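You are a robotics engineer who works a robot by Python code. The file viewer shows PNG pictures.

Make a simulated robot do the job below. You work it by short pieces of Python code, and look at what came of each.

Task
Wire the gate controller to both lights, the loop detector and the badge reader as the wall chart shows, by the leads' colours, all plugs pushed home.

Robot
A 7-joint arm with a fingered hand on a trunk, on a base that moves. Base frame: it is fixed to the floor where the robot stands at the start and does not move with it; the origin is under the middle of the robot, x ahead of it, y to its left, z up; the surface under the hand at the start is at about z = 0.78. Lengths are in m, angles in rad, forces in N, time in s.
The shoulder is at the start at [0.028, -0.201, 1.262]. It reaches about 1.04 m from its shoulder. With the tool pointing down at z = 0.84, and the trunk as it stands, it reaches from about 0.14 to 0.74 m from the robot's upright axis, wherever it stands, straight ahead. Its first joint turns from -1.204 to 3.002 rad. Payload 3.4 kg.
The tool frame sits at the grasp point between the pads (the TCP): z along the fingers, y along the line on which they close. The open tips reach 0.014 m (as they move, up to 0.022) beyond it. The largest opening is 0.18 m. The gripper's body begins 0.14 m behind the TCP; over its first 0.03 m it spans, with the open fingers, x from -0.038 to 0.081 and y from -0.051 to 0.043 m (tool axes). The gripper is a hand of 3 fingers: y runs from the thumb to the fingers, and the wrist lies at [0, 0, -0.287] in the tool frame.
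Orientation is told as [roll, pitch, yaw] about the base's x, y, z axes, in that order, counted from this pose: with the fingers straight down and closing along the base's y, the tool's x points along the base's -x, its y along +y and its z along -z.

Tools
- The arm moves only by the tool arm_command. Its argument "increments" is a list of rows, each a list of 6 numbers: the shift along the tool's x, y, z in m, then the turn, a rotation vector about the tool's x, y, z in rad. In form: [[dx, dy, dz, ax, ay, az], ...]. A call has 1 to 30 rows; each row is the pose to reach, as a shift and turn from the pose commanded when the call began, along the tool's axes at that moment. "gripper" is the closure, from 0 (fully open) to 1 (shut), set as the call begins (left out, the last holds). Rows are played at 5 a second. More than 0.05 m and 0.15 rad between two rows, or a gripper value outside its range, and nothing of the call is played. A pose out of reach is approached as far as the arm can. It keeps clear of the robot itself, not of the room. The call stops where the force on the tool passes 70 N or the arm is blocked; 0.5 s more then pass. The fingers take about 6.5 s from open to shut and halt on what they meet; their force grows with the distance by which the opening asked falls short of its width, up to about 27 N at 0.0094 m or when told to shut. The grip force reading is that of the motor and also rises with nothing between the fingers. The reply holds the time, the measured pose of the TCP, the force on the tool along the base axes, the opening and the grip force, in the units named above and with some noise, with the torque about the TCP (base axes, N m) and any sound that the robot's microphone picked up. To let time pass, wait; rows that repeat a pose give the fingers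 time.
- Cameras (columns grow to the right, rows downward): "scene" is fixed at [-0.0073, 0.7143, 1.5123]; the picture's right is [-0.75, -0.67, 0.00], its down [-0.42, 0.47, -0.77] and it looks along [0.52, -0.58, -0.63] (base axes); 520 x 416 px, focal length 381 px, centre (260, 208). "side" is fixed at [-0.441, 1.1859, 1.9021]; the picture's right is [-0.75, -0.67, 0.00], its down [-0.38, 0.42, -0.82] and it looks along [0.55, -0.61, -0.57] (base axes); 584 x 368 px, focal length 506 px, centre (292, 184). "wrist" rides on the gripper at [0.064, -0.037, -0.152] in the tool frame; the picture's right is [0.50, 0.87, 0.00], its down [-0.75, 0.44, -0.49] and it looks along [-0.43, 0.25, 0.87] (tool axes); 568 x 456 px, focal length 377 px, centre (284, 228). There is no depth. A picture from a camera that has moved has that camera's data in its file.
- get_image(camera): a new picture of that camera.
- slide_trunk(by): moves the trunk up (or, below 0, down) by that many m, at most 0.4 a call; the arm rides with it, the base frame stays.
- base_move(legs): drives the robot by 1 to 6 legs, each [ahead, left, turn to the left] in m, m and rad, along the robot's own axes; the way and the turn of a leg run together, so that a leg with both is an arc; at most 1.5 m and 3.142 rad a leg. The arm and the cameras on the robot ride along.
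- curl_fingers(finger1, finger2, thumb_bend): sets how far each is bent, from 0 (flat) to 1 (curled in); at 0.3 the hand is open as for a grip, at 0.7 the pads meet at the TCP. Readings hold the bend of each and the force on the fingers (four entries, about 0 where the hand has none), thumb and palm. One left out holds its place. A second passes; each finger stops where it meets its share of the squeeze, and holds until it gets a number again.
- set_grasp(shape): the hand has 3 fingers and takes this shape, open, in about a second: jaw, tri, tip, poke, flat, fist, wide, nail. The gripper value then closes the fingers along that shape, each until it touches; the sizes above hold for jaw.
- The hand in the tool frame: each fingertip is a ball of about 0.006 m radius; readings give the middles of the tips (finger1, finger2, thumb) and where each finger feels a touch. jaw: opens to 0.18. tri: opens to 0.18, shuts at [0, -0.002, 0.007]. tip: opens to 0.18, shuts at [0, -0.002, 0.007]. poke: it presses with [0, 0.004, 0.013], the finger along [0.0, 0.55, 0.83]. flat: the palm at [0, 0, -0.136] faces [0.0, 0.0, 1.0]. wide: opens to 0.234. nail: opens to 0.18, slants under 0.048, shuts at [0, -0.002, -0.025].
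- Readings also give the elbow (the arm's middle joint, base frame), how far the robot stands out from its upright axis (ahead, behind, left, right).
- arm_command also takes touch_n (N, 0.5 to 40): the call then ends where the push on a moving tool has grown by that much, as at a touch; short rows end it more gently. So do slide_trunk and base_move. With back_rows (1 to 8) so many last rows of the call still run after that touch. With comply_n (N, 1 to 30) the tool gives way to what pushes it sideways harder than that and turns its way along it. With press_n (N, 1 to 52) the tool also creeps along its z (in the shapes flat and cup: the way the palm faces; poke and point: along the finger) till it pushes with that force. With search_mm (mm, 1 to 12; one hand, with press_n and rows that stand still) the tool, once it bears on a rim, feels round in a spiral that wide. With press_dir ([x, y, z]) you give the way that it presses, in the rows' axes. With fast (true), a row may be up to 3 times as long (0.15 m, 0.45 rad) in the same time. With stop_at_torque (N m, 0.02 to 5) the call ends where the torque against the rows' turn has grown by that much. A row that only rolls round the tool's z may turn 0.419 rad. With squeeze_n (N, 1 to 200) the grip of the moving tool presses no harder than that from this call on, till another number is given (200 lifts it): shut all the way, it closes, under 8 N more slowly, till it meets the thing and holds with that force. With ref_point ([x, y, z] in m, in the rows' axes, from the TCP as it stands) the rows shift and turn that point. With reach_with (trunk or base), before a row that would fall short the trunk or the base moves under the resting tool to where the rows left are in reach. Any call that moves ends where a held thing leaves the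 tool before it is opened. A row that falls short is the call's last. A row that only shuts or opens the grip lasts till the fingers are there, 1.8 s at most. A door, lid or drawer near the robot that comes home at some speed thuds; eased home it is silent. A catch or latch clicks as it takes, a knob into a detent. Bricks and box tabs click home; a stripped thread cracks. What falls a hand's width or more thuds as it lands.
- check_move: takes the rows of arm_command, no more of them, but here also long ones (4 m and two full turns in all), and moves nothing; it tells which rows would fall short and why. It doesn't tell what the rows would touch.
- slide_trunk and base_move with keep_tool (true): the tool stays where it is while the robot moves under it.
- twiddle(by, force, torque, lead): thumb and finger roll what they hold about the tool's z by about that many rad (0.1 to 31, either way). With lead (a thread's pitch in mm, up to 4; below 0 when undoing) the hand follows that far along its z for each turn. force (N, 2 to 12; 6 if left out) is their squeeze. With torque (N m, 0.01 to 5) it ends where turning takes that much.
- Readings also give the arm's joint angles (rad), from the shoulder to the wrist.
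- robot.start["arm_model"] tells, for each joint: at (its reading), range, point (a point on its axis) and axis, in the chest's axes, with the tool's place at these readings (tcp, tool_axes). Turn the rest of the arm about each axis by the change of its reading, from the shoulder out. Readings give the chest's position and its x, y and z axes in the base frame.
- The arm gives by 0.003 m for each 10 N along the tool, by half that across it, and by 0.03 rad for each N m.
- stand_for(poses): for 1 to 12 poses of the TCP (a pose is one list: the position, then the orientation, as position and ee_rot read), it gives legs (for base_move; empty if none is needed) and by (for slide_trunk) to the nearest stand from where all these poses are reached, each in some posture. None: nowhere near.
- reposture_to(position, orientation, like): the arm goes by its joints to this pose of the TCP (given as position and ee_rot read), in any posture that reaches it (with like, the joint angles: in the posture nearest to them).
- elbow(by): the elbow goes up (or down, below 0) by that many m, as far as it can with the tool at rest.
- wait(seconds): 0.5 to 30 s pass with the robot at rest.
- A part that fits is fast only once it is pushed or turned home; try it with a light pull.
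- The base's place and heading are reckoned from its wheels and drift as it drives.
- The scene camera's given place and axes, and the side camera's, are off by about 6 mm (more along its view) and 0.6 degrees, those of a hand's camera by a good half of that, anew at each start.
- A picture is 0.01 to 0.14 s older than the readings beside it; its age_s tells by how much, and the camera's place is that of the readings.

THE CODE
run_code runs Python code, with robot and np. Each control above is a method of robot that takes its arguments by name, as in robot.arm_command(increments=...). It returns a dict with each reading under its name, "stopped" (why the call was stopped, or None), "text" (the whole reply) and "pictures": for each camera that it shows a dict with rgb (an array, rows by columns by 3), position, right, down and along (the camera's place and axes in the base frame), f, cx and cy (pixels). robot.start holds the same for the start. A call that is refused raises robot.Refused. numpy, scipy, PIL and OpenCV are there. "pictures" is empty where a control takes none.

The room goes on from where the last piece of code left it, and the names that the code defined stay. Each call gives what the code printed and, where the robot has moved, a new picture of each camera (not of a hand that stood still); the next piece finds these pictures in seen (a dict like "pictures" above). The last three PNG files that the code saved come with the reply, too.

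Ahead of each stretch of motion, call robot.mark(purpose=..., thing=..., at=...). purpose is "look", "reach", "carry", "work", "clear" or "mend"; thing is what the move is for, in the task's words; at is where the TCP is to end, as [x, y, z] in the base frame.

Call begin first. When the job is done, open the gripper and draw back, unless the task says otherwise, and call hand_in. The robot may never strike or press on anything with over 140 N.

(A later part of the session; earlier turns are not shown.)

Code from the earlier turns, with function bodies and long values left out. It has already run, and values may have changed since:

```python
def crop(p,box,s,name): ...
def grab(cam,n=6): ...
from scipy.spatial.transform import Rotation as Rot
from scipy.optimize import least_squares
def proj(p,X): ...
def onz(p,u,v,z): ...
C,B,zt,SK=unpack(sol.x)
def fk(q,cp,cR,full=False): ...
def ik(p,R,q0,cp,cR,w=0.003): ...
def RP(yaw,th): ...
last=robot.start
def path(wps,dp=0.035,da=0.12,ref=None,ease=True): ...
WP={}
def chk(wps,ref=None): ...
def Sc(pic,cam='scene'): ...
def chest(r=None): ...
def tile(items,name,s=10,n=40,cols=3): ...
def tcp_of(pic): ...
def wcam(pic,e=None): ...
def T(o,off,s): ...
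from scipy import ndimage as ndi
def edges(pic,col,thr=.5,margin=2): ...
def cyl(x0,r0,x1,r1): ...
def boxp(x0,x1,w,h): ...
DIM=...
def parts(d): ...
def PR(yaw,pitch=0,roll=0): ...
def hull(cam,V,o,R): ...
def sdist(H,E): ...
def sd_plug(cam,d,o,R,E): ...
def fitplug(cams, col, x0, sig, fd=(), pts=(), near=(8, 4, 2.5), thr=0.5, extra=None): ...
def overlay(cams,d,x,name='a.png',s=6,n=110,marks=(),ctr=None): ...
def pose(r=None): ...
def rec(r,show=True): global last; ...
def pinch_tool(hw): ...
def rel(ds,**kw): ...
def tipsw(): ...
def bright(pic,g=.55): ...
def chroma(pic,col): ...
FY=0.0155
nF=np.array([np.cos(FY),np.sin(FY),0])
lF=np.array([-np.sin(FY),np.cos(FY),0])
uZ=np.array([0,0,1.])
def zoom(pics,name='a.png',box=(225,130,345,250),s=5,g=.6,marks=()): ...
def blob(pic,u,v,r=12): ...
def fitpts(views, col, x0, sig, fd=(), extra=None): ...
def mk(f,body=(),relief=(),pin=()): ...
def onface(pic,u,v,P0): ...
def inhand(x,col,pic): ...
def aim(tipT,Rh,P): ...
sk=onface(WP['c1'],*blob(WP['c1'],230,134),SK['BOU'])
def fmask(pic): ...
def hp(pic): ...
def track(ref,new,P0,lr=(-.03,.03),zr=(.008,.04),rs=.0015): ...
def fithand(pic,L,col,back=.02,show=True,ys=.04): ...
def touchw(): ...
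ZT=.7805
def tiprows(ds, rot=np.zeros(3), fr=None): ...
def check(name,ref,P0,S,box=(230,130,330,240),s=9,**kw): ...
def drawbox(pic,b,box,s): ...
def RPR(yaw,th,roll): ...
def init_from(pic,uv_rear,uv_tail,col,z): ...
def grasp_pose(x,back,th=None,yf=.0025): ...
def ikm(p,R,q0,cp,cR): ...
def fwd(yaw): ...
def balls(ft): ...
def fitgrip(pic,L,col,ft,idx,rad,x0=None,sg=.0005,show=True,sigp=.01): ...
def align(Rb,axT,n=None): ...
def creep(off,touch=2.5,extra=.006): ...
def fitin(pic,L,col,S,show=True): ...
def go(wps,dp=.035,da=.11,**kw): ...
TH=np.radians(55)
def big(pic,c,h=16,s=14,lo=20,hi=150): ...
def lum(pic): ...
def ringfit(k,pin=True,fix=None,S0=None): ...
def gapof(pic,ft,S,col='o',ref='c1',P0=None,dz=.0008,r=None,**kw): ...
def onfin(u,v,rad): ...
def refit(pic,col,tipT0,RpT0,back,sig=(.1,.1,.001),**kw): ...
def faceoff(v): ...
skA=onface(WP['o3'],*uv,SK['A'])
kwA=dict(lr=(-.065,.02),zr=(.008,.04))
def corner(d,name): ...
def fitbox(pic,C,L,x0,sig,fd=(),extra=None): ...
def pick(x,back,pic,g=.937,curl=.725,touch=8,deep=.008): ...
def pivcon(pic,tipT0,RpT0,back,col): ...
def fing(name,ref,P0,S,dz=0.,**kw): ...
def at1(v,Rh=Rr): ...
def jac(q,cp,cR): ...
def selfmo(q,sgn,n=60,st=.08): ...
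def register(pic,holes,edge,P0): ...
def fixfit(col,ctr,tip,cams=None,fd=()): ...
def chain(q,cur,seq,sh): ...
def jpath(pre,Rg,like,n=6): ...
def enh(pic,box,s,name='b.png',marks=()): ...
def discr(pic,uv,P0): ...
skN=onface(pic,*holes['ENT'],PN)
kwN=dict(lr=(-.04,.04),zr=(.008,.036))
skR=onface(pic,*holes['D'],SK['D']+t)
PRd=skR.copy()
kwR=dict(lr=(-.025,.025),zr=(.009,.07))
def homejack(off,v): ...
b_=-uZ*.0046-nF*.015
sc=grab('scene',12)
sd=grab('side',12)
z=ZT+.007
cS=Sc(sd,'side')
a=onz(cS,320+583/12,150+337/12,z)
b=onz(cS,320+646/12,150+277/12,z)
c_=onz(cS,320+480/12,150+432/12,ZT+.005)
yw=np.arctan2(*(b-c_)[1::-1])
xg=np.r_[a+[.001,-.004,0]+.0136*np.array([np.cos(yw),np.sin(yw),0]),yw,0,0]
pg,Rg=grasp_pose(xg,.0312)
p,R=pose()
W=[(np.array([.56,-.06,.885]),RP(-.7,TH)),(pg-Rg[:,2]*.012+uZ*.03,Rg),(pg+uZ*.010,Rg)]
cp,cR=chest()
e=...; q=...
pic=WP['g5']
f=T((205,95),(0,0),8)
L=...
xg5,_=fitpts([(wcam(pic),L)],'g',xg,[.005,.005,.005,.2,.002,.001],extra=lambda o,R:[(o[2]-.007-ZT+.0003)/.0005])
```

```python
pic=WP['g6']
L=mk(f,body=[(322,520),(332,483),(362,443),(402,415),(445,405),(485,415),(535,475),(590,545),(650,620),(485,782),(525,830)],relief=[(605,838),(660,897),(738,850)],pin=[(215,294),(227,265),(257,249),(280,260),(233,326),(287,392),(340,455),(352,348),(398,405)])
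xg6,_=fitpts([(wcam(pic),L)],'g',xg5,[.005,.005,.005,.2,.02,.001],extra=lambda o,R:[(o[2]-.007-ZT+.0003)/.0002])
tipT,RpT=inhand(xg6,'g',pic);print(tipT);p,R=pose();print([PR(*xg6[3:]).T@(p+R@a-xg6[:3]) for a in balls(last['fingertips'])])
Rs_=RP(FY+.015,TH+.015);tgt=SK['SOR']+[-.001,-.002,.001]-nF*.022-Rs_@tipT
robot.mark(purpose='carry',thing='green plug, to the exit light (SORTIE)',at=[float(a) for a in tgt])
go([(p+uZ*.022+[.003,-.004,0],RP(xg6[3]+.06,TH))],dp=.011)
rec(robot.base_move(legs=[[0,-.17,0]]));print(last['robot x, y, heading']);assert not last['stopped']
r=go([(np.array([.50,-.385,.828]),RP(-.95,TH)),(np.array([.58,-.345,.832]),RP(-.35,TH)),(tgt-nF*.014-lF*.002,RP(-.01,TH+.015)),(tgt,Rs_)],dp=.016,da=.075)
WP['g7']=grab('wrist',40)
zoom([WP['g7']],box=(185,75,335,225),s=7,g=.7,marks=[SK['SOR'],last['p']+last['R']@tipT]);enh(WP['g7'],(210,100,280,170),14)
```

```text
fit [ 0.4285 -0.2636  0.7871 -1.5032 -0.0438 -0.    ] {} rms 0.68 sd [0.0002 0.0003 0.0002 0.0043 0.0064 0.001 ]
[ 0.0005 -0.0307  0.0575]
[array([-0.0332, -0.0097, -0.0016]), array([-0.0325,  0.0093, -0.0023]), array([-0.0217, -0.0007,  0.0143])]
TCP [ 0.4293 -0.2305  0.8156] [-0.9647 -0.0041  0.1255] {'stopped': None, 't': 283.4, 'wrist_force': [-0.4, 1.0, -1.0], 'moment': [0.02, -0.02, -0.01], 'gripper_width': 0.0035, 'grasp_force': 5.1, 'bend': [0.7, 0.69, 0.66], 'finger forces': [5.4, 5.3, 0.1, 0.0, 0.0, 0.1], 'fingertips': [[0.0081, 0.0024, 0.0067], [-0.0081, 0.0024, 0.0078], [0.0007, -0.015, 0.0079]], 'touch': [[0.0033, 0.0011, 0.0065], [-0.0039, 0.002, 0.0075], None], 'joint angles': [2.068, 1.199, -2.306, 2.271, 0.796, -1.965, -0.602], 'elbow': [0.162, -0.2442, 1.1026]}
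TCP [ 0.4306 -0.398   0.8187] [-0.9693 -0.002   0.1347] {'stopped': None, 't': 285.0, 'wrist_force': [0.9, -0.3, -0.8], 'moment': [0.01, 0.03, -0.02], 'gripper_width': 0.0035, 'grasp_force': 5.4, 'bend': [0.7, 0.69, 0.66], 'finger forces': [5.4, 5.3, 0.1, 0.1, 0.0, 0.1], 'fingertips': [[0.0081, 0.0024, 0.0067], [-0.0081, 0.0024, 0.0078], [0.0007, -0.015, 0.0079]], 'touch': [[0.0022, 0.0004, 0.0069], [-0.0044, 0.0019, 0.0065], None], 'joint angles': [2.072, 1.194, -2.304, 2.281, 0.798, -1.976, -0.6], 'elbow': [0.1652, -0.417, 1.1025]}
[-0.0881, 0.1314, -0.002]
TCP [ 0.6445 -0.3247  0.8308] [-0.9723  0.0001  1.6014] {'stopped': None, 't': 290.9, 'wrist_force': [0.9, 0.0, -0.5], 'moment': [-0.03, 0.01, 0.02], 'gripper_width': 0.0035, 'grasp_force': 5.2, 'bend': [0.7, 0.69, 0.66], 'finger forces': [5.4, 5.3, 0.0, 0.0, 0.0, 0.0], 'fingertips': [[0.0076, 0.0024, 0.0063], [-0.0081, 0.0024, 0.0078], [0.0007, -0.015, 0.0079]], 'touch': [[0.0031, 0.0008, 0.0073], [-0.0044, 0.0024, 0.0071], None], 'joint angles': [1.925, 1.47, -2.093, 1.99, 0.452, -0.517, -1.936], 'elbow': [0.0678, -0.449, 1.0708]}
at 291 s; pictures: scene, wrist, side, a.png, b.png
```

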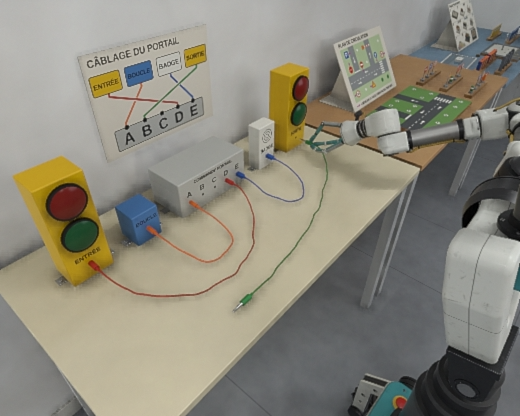

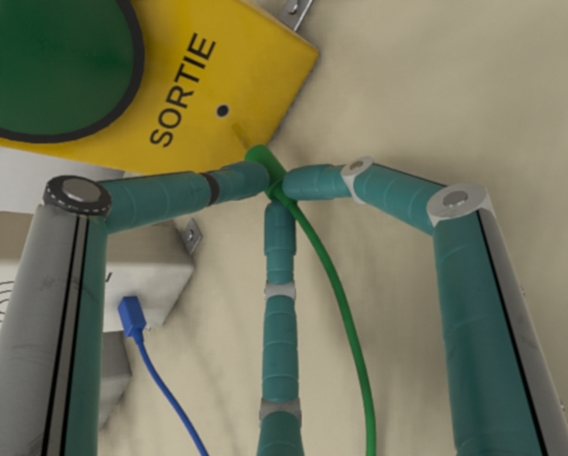

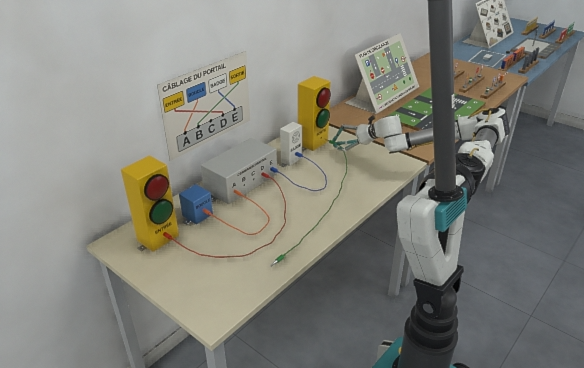

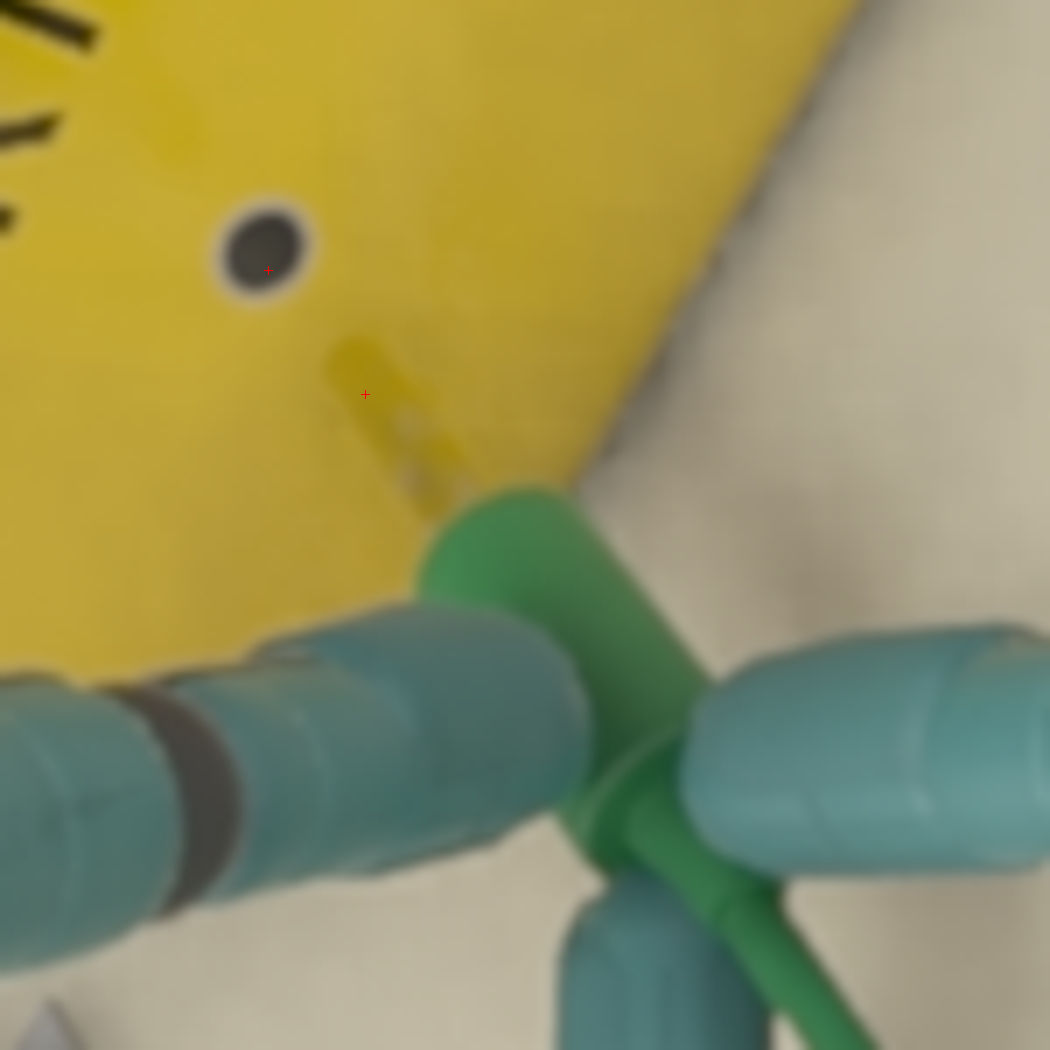

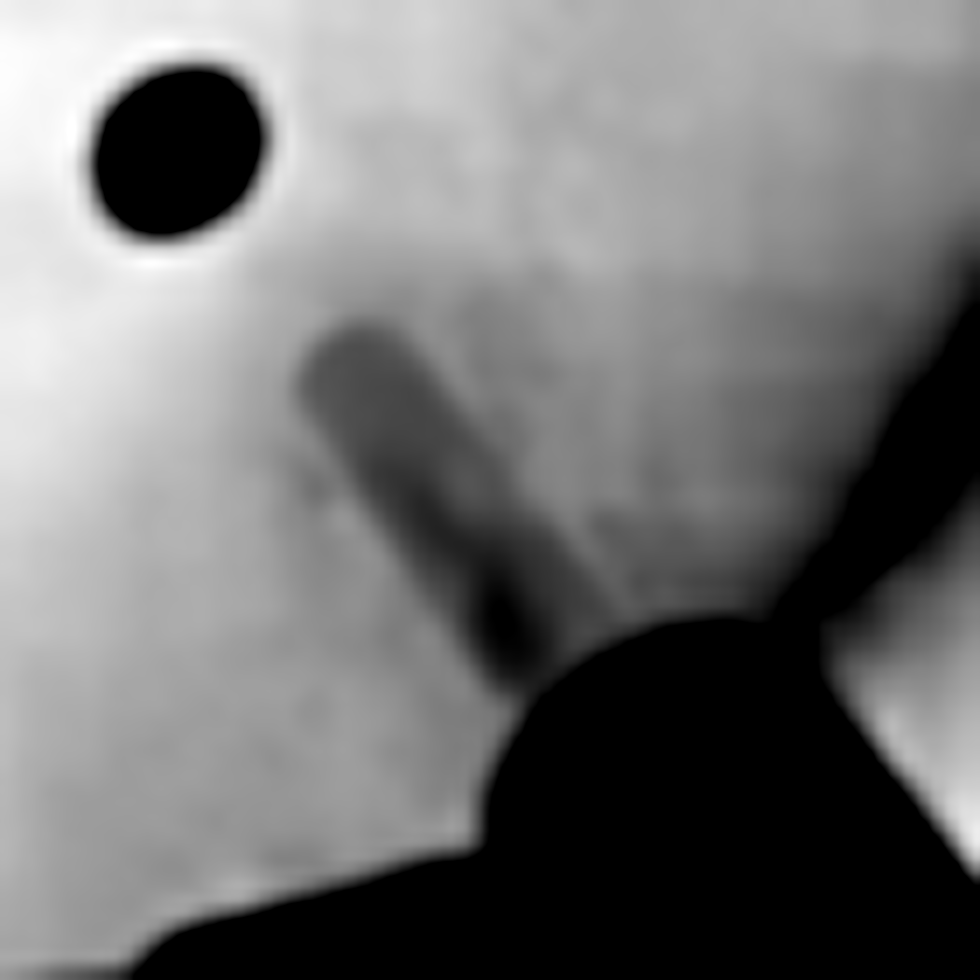

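```python
pic=WP['g7'];f=T((185,75),(0,0),7);f2=T((210,100),(0,0),14)
L=mk(f,body=[(415,590),(424,555),(450,520),(488,494),(528,485),(563,495),(605,548),(655,612),(705,675),(555,818),(597,870)],relief=[(660,870),(718,928),(785,890)])+mk(f2,pin=[(294,388),(318,338),(365,318),(402,332),(312,432),(395,555),(490,695),(520,470),(615,600)])
x0,ex=pivcon(pic,tipT,RpT,.033,'g')
xg7,_=fitpts([(wcam(pic),L)],'g',x0,[.005,.005,.005,.1,.1,.001],extra=ex)
overlay([wcam(pic)],DIM['g'],xg7,s=7,n=140)
uvS=blob(pic,222.7,110.8,r=11)
ref=WP['r3'];c0=wcam(ref);c1=wcam(pic)
a,b=np.meshgrid(np.arange(-.06,.058,.0007),np.arange(-.047,.12,.0007));a=a.ravel();b=b.ravel()
keep=~((b>.007)&(b<.038)&(abs(a)<.042));dep=np.where((b>.036)&(abs(a)<.048),-.006,0.)
Xl=a[:,None]*lF+b[:,None]*uZ+dep[:,None]*nF
U0=proj(c0,skN+Xl);keep&=(U0[:,0]>8)&(U0[:,1]>10)&~((U0[:,0]>226)&(U0[:,0]<285)&(U0[:,1]>118+(U0[:,0]-240)*.6))&(U0[:,1]<158)&~((U0[:,0]>272)&(U0[:,1]<36))
Xl=Xl[keep];U0=U0[keep]
def ychan(q,sg): 
    a=q['f32'];return ndi.gaussian_filter((a[...,0]-a[...,2])/(a.sum(2)+60),sg)
samp=lambda I,u:ndi.map_coordinates(I,[u[:,1]-.5,u[:,0]-.5],order=1,mode='nearest')
S0=onface(pic,*uvS,SK['SOR']);e=np.zeros(6)
for sg in (3,1):
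    I0=samp(ychan(ref,sg),U0);I1=ychan(pic,sg)
    g_=lambda e:np.r_[(samp(I1,proj(c1,S0+e[:3]+Rot.from_rotvec(e[3:]).apply(Xl)))-I0)/.05,e[3:]/.006]
    s=least_squares(g_,e,x_scale=.001,loss='soft_l1');e=s.x
print(e,S0+e[:3]-SK['SOR'],np.sqrt(np.mean(s.fun**2)))
t=register(pic,{'SOR':uvS},[f(858,30),f(765,190),f(678,335),f(595,470)],SK['SOR'])
skS=onface(pic,*uvS,S0+e[:3]);PS=skS.copy();print(skS-SK['SOR'])
tipT,RpT=inhand(xg7,'g',pic);off=faceoff(tcp_of(pic)[0]+tcp_of(pic)[1]@tipT-skS);print(off,tipT)
```

```text
fit [ 0.6824 -0.3246  0.8255 -0.0113 -0.0031  0.0027] {} rms 0.5 sd [0.0002 0.0001 0.0001 0.0035 0.0047 0.001 ]
[-0.0031 -0.001   0.002   0.0027  0.0037  0.0103] [-0.0031 -0.0024  0.0032] 0.3013033317741962
shift [-0.0084 -0.0036  0.0053] res [ 1.2  0.7 -0.9 -1.2 -0.8  0.1 -2.8 -1.2  1.8] sd [0.0011 0.0004 0.0008]
[-0.0031 -0.0025  0.0032]
[-0.0199 -0.0001  0.0003] [ 0.0021 -0.032   0.0566]
at 291 s; pictures: a.png
```

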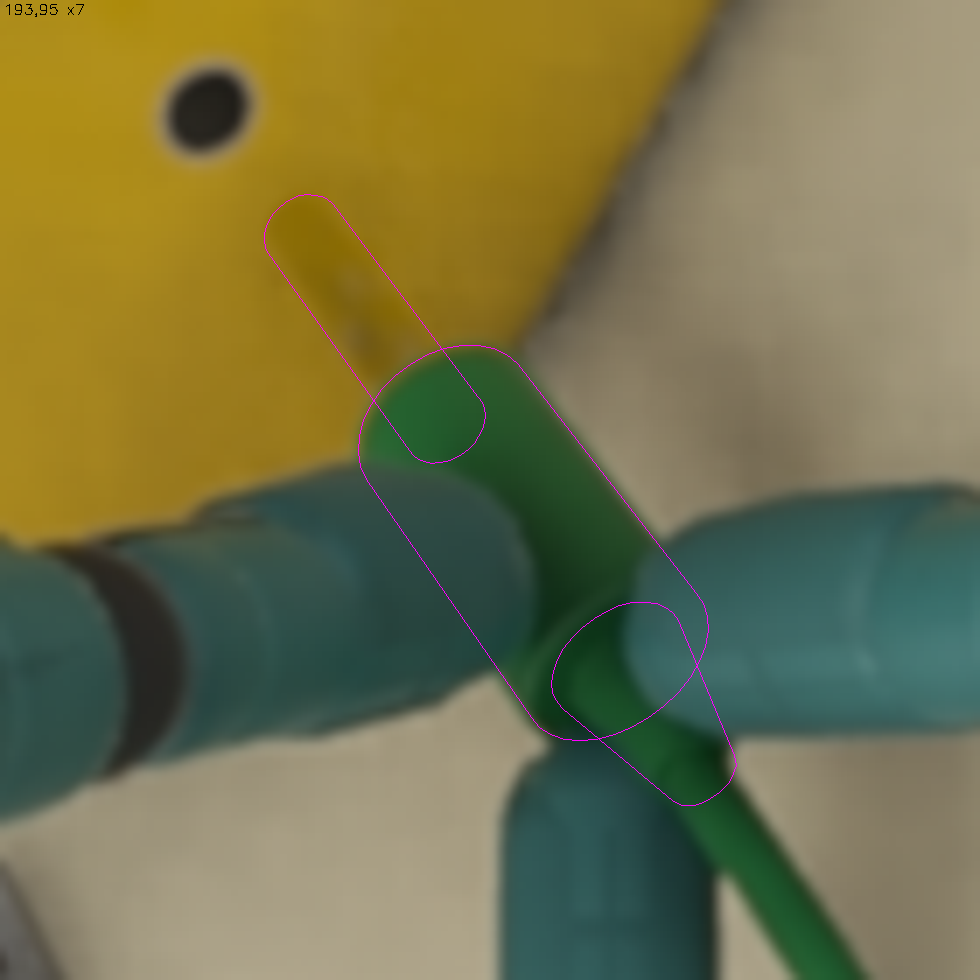

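```python
robot.mark(purpose='work',thing='green plug into the exit light (SORTIE)',at=[.694,-.325,.834])
d=-lF*off[1]-uZ*off[2]+nF*(-off[0]-.005)
rel(tiprows([d*s for s in (.3,.6,.85,1)],rot=uZ*.032-lF*.005,fr=[.35,.7,1]))
off=check('g8','g7',PS,skS,box=(205,100,285,180),s=11,**kwN);v0=fing('g8','g7',PS,skS,dz=-.002,**kwN)
```

```text
TCP [ 0.6592 -0.3272  0.8288] [-0.9775 -0.0003  1.6349] {'stopped': None, 't': 292.0, 'wrist_force': [0.7, 0.4, -0.1], 'moment': [-0.03, -0.02, -0.02], 'gripper_width': 0.0035, 'grasp_force': 5.9, 'bend': [0.7, 0.69, 0.66], 'finger forces': [5.6, 5.4, 0.0, 0.0, 0.0, 0.1], 'fingertips': [[0.0076, 0.0024, 0.0063], [-0.0081, 0.0024, 0.0078], [0.0007, -0.015, 0.0079]], 'touch': [[0.0025, 0.0005, 0.0076], [-0.0039, 0.0025, 0.0063], None], 'joint angles': [1.923, 1.442, -2.093, 1.934, 0.485, -0.457, -1.977], 'elbow': [0.0765, -0.4462, 1.0727]}
tip-socket (in,left,up) if unslipped [-0.0056  0.0002 -0.    ] e [-0.0004  0.0008  0.0013 -0.001  -0.      0.0004] 0.08
fingers mid - socket [-0.0657 -0.0004 -0.    ] pitch_up 0.001 yaw 0.006
at 292 s; pictures: scene, wrist, side, a.png
```

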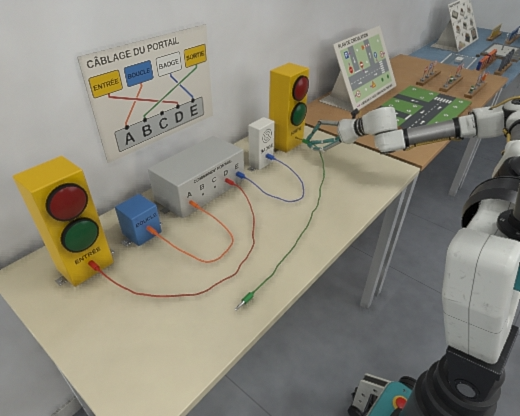

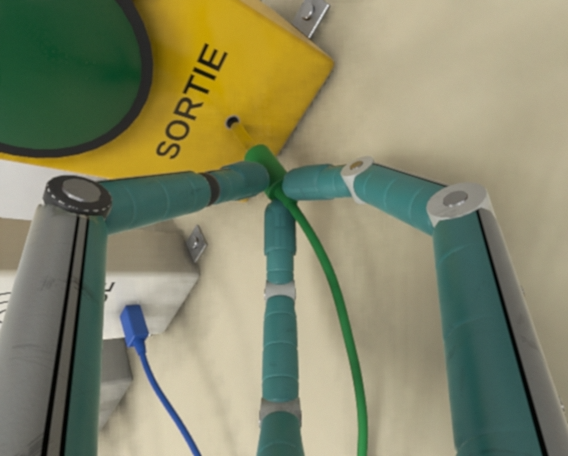

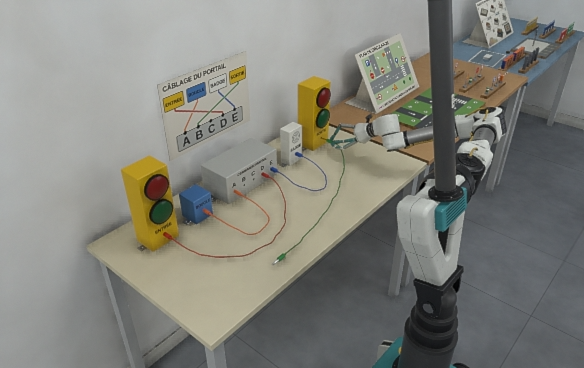

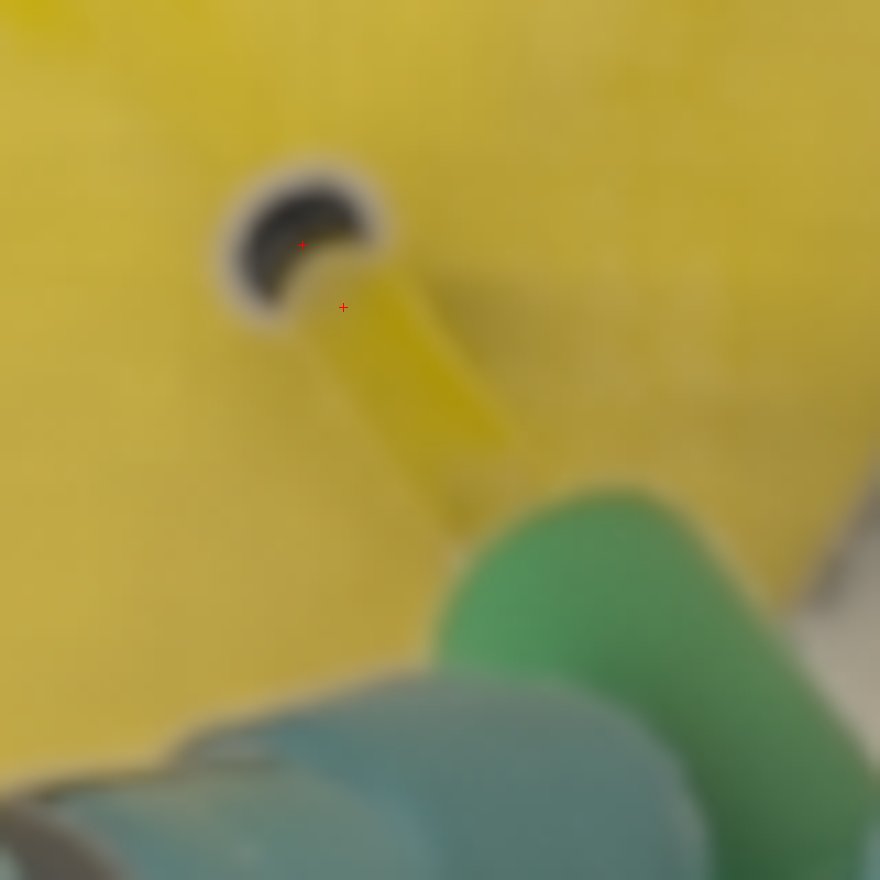

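```python
lat=(-lF*off[1]-uZ*off[2])*.8
rel([lat+nF*s+uZ*np.interp(s,[.011,.02],[0,.0009]) for s in list(np.arange(.0015,.0121,.0015))+[.015,.018,.021,.024]],touch_n=7)
off=check('g9','g7',PS,skS,box=(205,100,285,180),s=11,**kwN);v=fing('g9','g7',PS,skS,dz=-.002,**kwN)
```

```text
TCP [ 0.6808 -0.327   0.829 ] [-0.9777  0.001   1.6356] {'stopped': None, 't': 294.7, 'wrist_force': [-4.8, -0.7, 0.0], 'moment': [0.0, 0.02, -0.03], 'gripper_width': 0.0043, 'grasp_force': 6.5, 'bend': [0.7, 0.69, 0.66], 'finger forces': [7.0, 6.8, 0.0, 0.0, 0.0, 0.0], 'fingertips': [[0.0062, 0.0035, 0.0059], [-0.0089, 0.0042, 0.0067], [0.0007, -0.015, 0.0079]], 'touch': [[0.0031, 0.0018, 0.0078], [-0.0046, 0.0034, 0.0084], None], 'joint angles': [1.916, 1.386, -2.084, 1.868, 0.52, -0.442, -1.986], 'elbow': [0.0961, -0.4418, 1.0757]}
tip-socket (in,left,up) if unslipped [ 0.0155 -0.0007  0.0004] e [-0.0008  0.0001  0.0015  0.0002  0.0004 -0.0006] 0.12
fingers mid - socket [-0.046  -0.0002 -0.0004] pitch_up 0.009 yaw 0.005
at 295 s; pictures: scene, wrist, side, a.png
```

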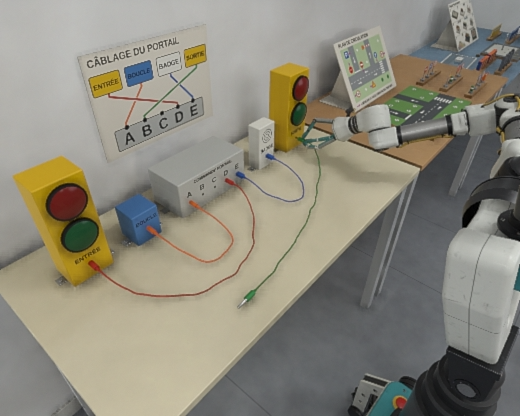

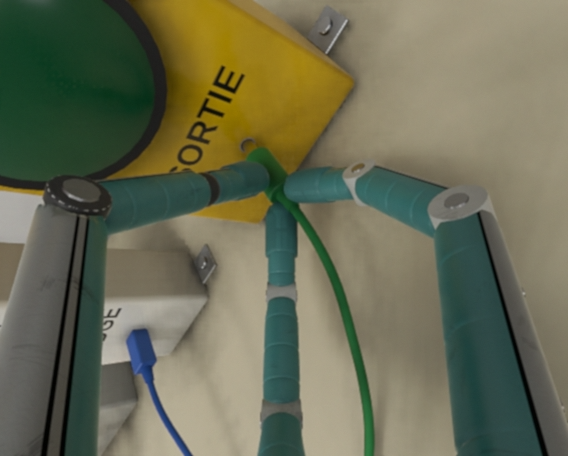

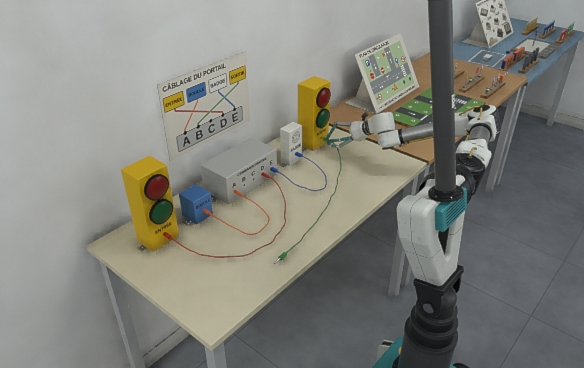

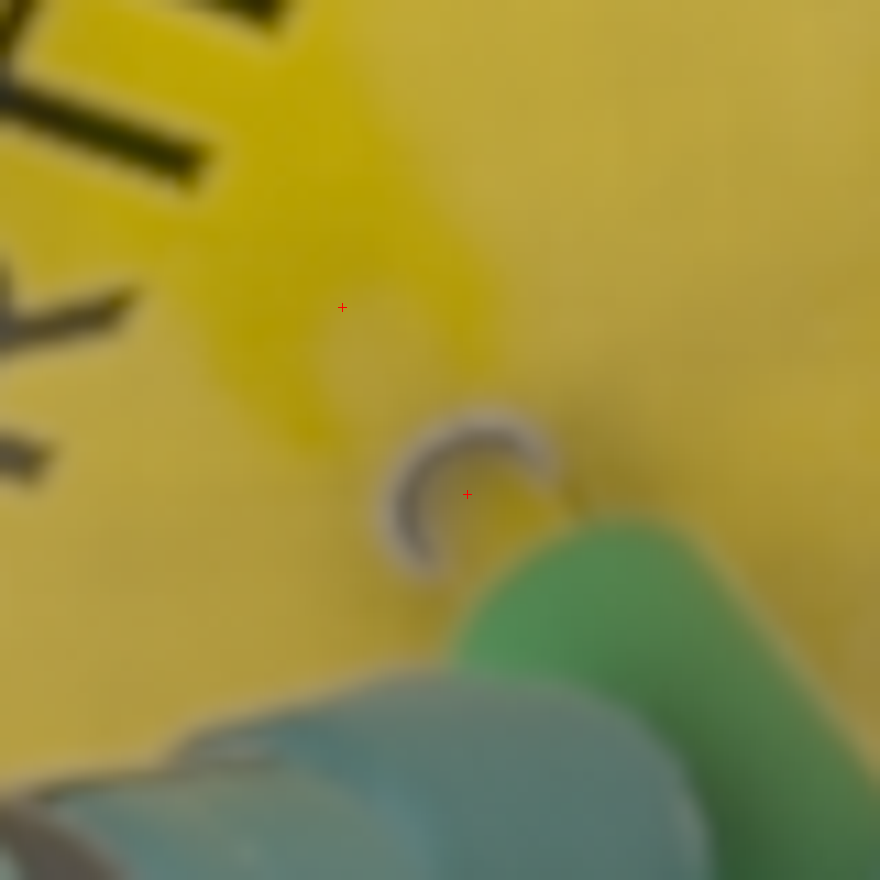

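```python
homejack(off-[.0012,0,0],v-[0,0,.0006])
off=check('g10','g7',PS,skS,box=(225,125,305,205),s=11,**kwN);v=fing('g10','g7',PS,skS,dz=-.002,**kwN)
```

```text
TCP [ 0.6971 -0.3269  0.8345] [-0.9736 -0.0032  1.6341] {'stopped': None, 't': 296.8, 'wrist_force': [-19.3, -0.4, 1.2], 'mean force': [-19.02, -0.33, 1.19], 'moment': [0.02, 0.17, 0.0], 'gripper_width': 0.0075, 'grasp_force': 13.2, 'bend': [0.7, 0.68, 0.66], 'finger forces': [13.4, 12.8, 0.0, 0.0, 0.1, 0.1], 'fingertips': [[0.0052, 0.0052, 0.006], [-0.0094, 0.0072, 0.0069], [0.0007, -0.015, 0.0079]], 'touch': [[0.0033, 0.0049, 0.0086], [-0.0071, 0.0046, 0.0087], None], 'joint angles': [1.925, 1.339, -2.084, 1.819, 0.572, -0.438, -2.012], 'elbow': [0.1192, -0.4381, 1.0783], 'heard': 'snap'}
tip-socket (in,left,up) if unslipped [ 0.0323 -0.0009  0.0031] e [-0.0003  0.     -0.001  -0.0022  0.0004  0.0008] 0.13
fingers mid - socket [-0.0305  0.0003  0.0006] pitch_up -0.02 yaw -0.008
at 297 s; pictures: scene, wrist, side, a.png
```

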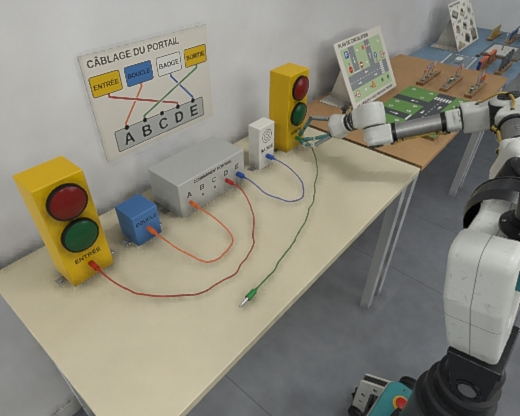

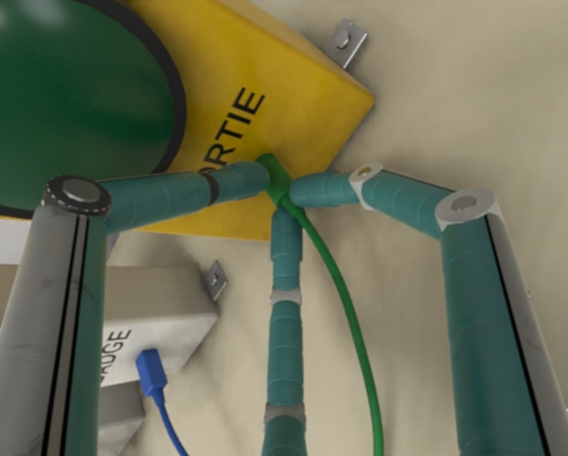

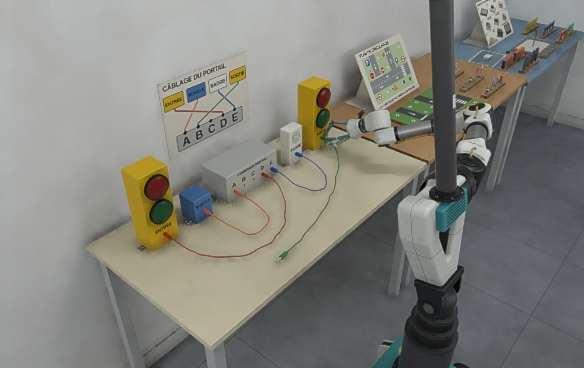

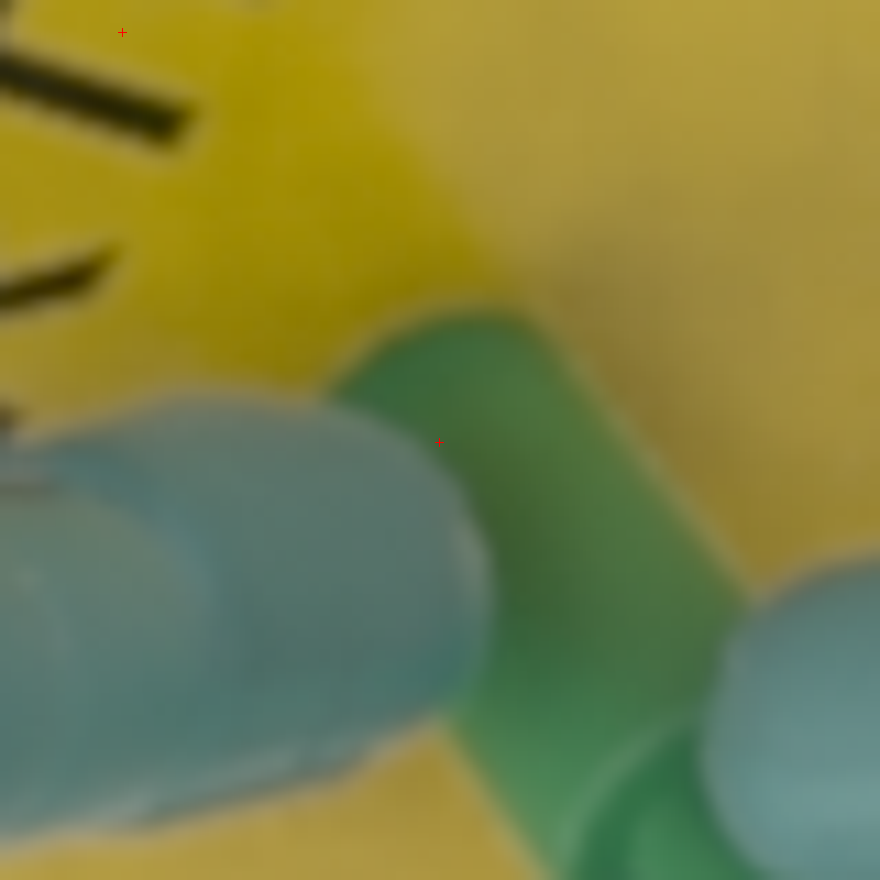

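```python
f=T((225,125),(0,0),11);L=mk(f,body=[(327,396),(368,350),(418,317),(475,305),(530,320),(595,398),(675,502),(748,600),(445,730),(495,800),(548,872)])
e=track(WP['g7'],WP['g10'],PS,**kwN)[1];fitin(WP['g10'],L,'g',skS-e[:3],show=False)
b_=-uZ*.004-nF*.0135
rel([b_*s for s in (.25,.5,.75,1)]+[b_-nF*.003]*3)
off=check('g11','g7',PS,skS,box=(225,125,305,205),s=11,**kwN);v=fing('g11','g7',PS,skS,dz=-.002,**kwN)
sc=grab('scene',12);sd=grab('side',12);crop(sc,(220,265,290,325),14,'b.png');crop(sd,(260,235,310,280),14,'c.png')
```

```text
fit [ 0.7302 -0.3246  0.826   0.0077 -0.0137 -0.    ] {} rms 0.25 sd [0.0004 0.0002 0.0003 0.0231 0.0375 0.001 ]
gap -0.0005873676408378531
TCP [ 0.6915 -0.3261  0.8305] [-0.9808 -0.0001  1.6356] {'stopped': None, 't': 298.4, 'wrist_force': [4.6, -0.6, -0.5], 'mean force': [4.54, -0.92, -0.55], 'moment': [-0.01, -0.05, 0.0], 'gripper_width': 0.0031, 'grasp_force': 4.6, 'bend': [0.7, 0.7, 0.66], 'finger forces': [4.4, 4.2, 0.0, 0.1, 0.3, 0.0], 'fingertips': [[0.0081, 0.001, 0.0054], [-0.0082, 0.0016, 0.0076], [0.0002, -0.0153, 0.0077]], 'touch': [[0.0034, -0.0002, 0.0077], [-0.0028, 0.0009, 0.0066], None], 'joint angles': [1.901, 1.367, -2.068, 1.847, 0.517, -0.436, -1.977], 'elbow': [0.1078, -0.438, 1.0764]}
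tip-socket (in,left,up) if unslipped [ 0.0255  0.0007 -0.0001] e [-0.0016  0.0007 -0.0006 -0.0007  0.0007 -0.0004] 0.15
fingers mid - socket [-0.0344 -0.0001  0.001 ] pitch_up -0.028 yaw 0.002
at 298 s; pictures: scene, wrist, side, a.png, b.png, c.png
```

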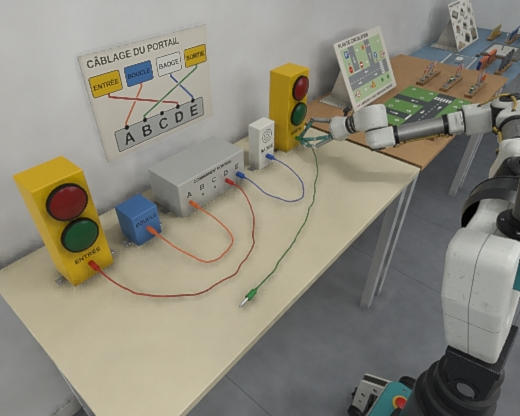

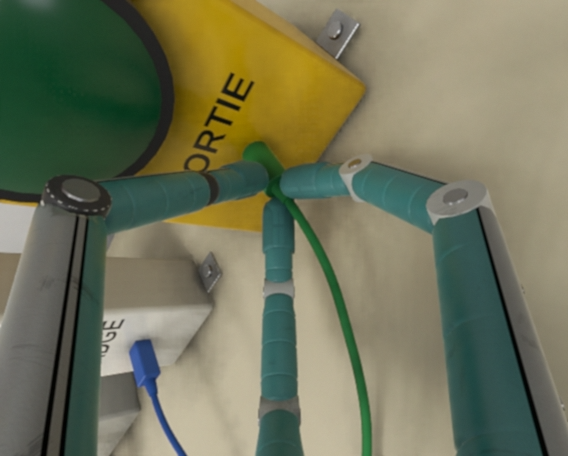

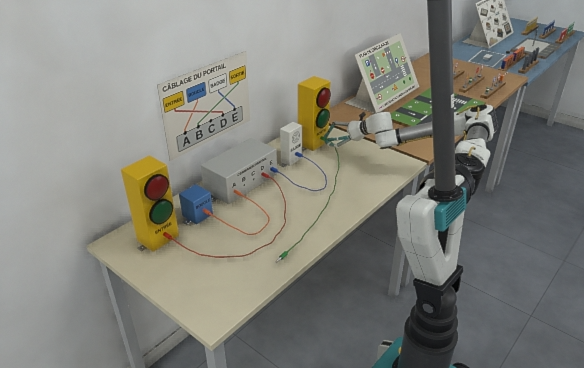

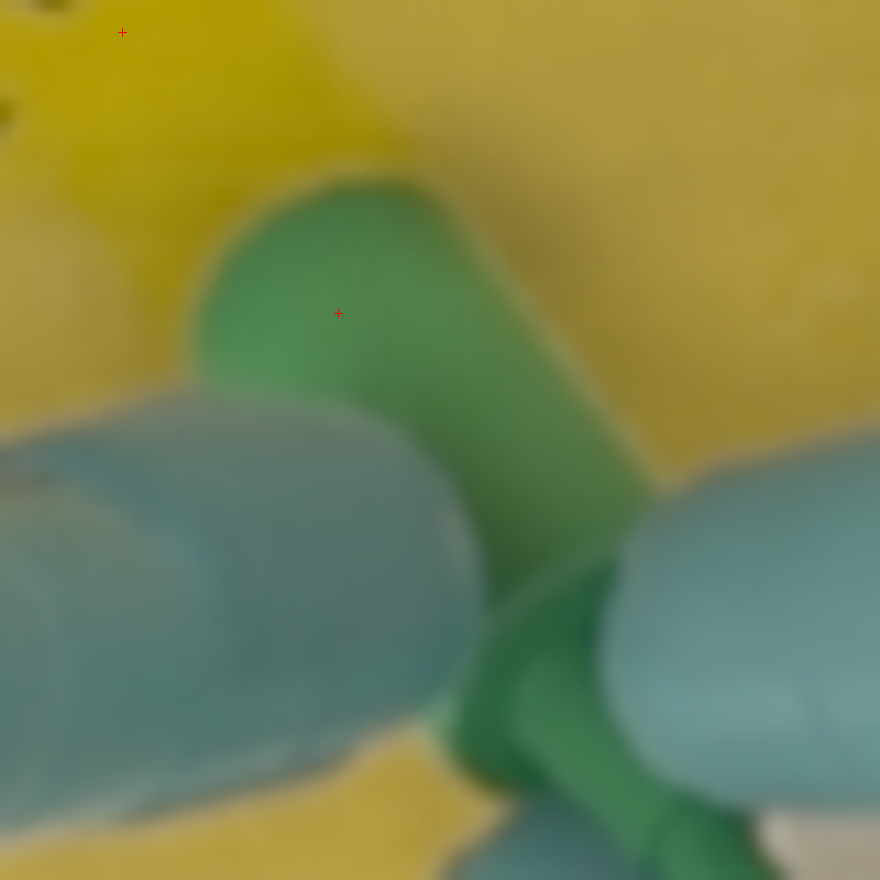

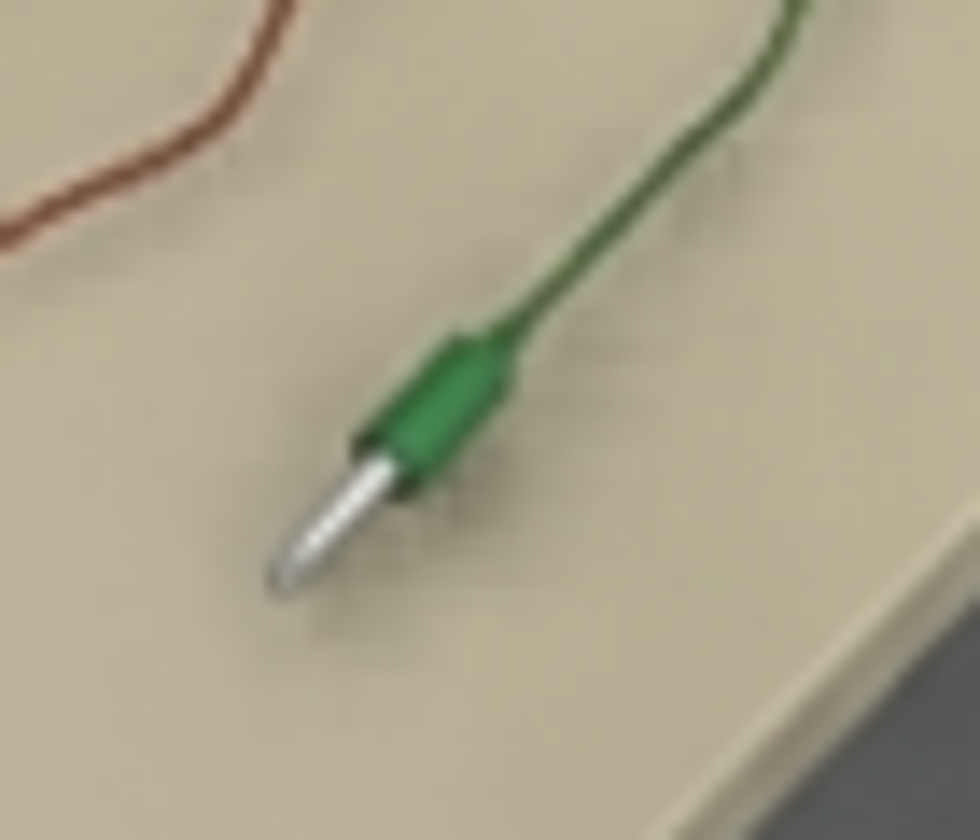

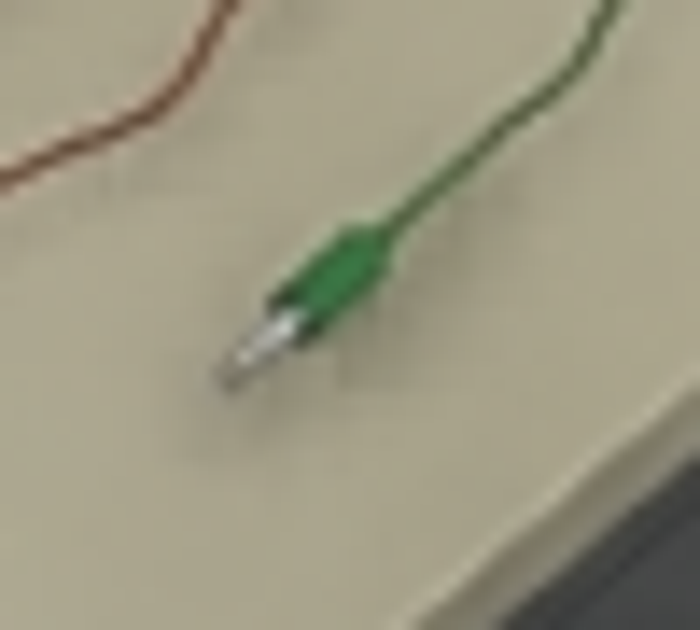

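```python
z=ZT+.007;cS=Sc(sc);f=T((220,265),(0,0),14)
a=onz(cS,*f(434,416),z);b=onz(cS,*f(280,582),z);yw=np.arctan2(*(b-a)[1::-1]);print(a,yw)
xg=np.r_[a+[-.001,-.003,0]+.0136*np.array([np.cos(yw),np.sin(yw),0]),yw,0,0];pg,Rg=grasp_pose(xg,.0312);pre=pg-Rg[:,2]*.015+uZ*.04
cp,cR=chest();p,R=pose()
for sh in (np.array([0,0,0]),np.array([0,.12,0])):
    print(sh);q0=np.array(last['joint angles'])
    q0,e=ik(p+uZ*.04-nF*.03+sh,R,q0,cp+sh,cR)
    q1,e=ik(pre,Rg,np.array([1.7,.9,-1.85,1.95,-.7,.6,-1.3]),cp+sh,cR);print(q0,q1,e)
    for s in np.linspace(0,1,7):
        a,A,ps,_=fk(q0+(q1-q0)*s,cp+sh,cR,True);print(np.round(a,3),np.round(A[:,2],2),np.round(ps[3],2),np.round(ps[5],2))
    chain(q1,(pre,Rg),[('gL',pg,xg[3]),('w',(.45,.27,.83),1.2),('w',(.56,.19,.84),.5),('B',(.64,.148,.83),0),('B',(.69,.148,.83),0)],sh)
```

```text
[0.3802 0.3087 0.7875] 1.66678316000313
[0 0 0]
[ 1.9873  1.462  -2.0455  1.9636  0.6806 -0.5193 -2.1495] [ 1.8643  0.7212 -1.9866  1.9836 -0.8055  0.4335 -1.0478] 4.0358656751824164e-05
[ 0.662 -0.327  0.87 ] [ 0.83  0.05 -0.56] [ 0.08 -0.45  1.08] [ 0.42 -0.34  1.03]
[ 0.697 -0.204  0.919] [ 0.87  0.25 -0.42] [ 0.12 -0.44  1.09] [ 0.45 -0.28  1.04]
[ 0.69  -0.068  0.947] [ 0.8   0.49 -0.34] [ 0.17 -0.42  1.09] [ 0.46 -0.21  1.04]
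[0.643 0.062 0.953] [ 0.64  0.7  -0.31] [ 0.21 -0.4   1.09] [ 0.46 -0.14  1.04]
[0.565 0.167 0.935] [ 0.4   0.85 -0.35] [ 0.25 -0.37  1.09] [ 0.45 -0.08  1.04]
[0.472 0.238 0.897] [ 0.14  0.88 -0.44] [ 0.28 -0.34  1.09] [ 0.43 -0.02  1.03]
[0.383 0.272 0.846] [-0.08  0.82 -0.57] [ 0.31 -0.3   1.09] [0.41 0.04 1.01]
  gL [ 1.77  0.67 -2.01  1.94 -0.84  0.37 -1.1 ] 0.0 0.0 0.37 [ 0.32 -0.28  1.06]
  w [ 2.23  0.51 -2.48  2.1  -0.69 -0.22 -0.72] 0.0 0.0 0.02 [ 0.33 -0.24  1.2 ]
  w [ 2.27  0.44 -2.51  2.26  0.11 -0.87 -0.96] 0.0001 0.0 0.28 [ 0.33 -0.21  1.22]
  B [ 2.23  0.24 -2.43  2.09  0.55 -1.16 -0.81] 0.0 0.0 0.9 [ 0.36 -0.14  1.22]
  B [ 2.2   0.23 -2.44  1.94  0.57 -1.05 -0.88] 0.0 0.0 1.05 [ 0.36 -0.13  1.21]
[0.   0.12 0.  ]
[ 1.9873  1.462  -2.0455  1.9636  0.6806 -0.5193 -2.1495] [ 1.7754  1.0479 -1.893   2.0302 -0.7808  0.6676 -1.2457] 1.1551341222765494e-05
[ 0.662 -0.207  0.87 ] [ 0.83  0.05 -0.56] [ 0.08 -0.33  1.08] [ 0.42 -0.22  1.03]
[ 0.686 -0.104  0.921] [ 0.88  0.26 -0.41] [ 0.1  -0.32  1.08] [ 0.43 -0.18  1.04]
[0.673 0.011 0.951] [ 0.81  0.49 -0.31] [ 0.13 -0.31  1.08] [ 0.44 -0.13  1.04]
[0.624 0.118 0.958] [ 0.65  0.71 -0.28] [ 0.15 -0.3   1.08] [ 0.44 -0.08  1.04]
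[0.549 0.204 0.939] [ 0.41  0.85 -0.33] [ 0.18 -0.29  1.08] [ 0.43 -0.04  1.03]
[0.464 0.256 0.9  ] [ 0.15  0.89 -0.43] [ 0.2  -0.28  1.07] [0.42 0.   1.02]
[0.383 0.272 0.846] [-0.08  0.82 -0.57] [ 0.22 -0.27  1.07] [0.41 0.04 1.01]
  gL [ 1.68  1.   -1.92  2.   -0.8   0.59 -1.31] 0.0 0.0 0.59 [ 0.23 -0.25  1.04]
  w [ 2.09  0.98 -2.28  2.11 -1.08  0.16 -0.64] 0.0001 0.0 0.16 [ 0.23 -0.25  1.13]
  w [ 1.87  0.99 -1.75  2.19 -2.41  0.81  1.08] 0.0003 0.0 0.08 [ 0.24 -0.25  1.09]
  B [ 1.8   0.75 -1.67  2.02 -2.56  1.27  1.46] 0.0 0.0 0.87 [ 0.31 -0.19  1.08]
  B [ 1.79  0.71 -1.66  1.85 -2.53  1.18  1.39] 0.0 0.0 1.18 [ 0.32 -0.17  1.08]
at 298 s; pictures: none, as the robot has not moved
```

```python
robot.mark(purpose='clear',thing='green plug in the exit light',at=[float(a) for a in p+uZ*.04-nF*.03])
rel([[0,0,0],uZ*.008-nF*.004,uZ*.038-nF*.03],gripper=.875);assert not last['stopped']
W=jpath(pre,Rg,[1.7,.9,-1.85,1.95,-.7,.6,-1.3]);W=[(a-[dx,0,0],A) for (a,A),dx in zip(W,[.04,.04,.025,.01,0,0])]+[(pg+uZ*.010,Rg)]
cp,cR=chest();q=np.array(last['joint angles']);em=0
for w in path(W,dp=.04,da=.11):
    q,e=ik(*w,q,cp,cR);em=max(em,e)
print(q,em);assert em<.002 and q[5]>0
robot.mark(purpose='reach',thing='green lead, free plug',at=[float(a) for a in pg])
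go(W,dp=.04,da=.11)
WP['g12']=grab('wrist',20)
zoom([WP['g12']],box=(205,95,335,225),s=8,g=.6)
```

```text
TCP [ 0.6594 -0.3267  0.8667] [-0.9797  0.      1.6347] {'stopped': None, 't': 300.0, 'wrist_force': [-0.2, -0.3, -0.2], 'moment': [0.04, -0.01, 0.0], 'gripper_width': 0.0214, 'grasp_force': 0.2, 'bend': [0.65, 0.65, 0.66], 'finger forces': [0.0, 0.1, 0.0, 0.0, 0.0, 0.0], 'fingertips': [[0.0156, 0.0091, 0.0068], [-0.0154, 0.0091, 0.0076], [-0.0006, -0.0179, 0.0083]], 'joint angles': [1.998, 1.461, -2.058, 1.979, 0.658, -0.534, -2.129], 'elbow': [0.069, -0.4485, 1.0781]}
[ 2.0598  0.5818 -2.3729  2.1302  0.2125  0.1398 -2.0306] 2.3196527654700335e-05
TCP [0.3801 0.284  0.8067] [-0.9569 -0.0044 -3.046 ] {'stopped': None, 't': 305.2, 'wrist_force': [-0.4, 0.1, -0.5], 'moment': [0.02, 0.04, 0.01], 'gripper_width': 0.0213, 'grasp_force': 0.1, 'bend': [0.65, 0.65, 0.66], 'finger forces': [0.1, 0.1, 0.0, 0.0, 0.1, 0.0], 'fingertips': [[0.0156, 0.0091, 0.0068], [-0.0154, 0.0091, 0.0076], [-0.0006, -0.0179, 0.0083]], 'joint angles': [2.058, 0.578, -2.367, 2.129, 0.162, 0.136, -1.976], 'elbow': [0.3273, -0.2581, 1.1438]}
at 305 s; pictures: scene, wrist, side, a.png
```

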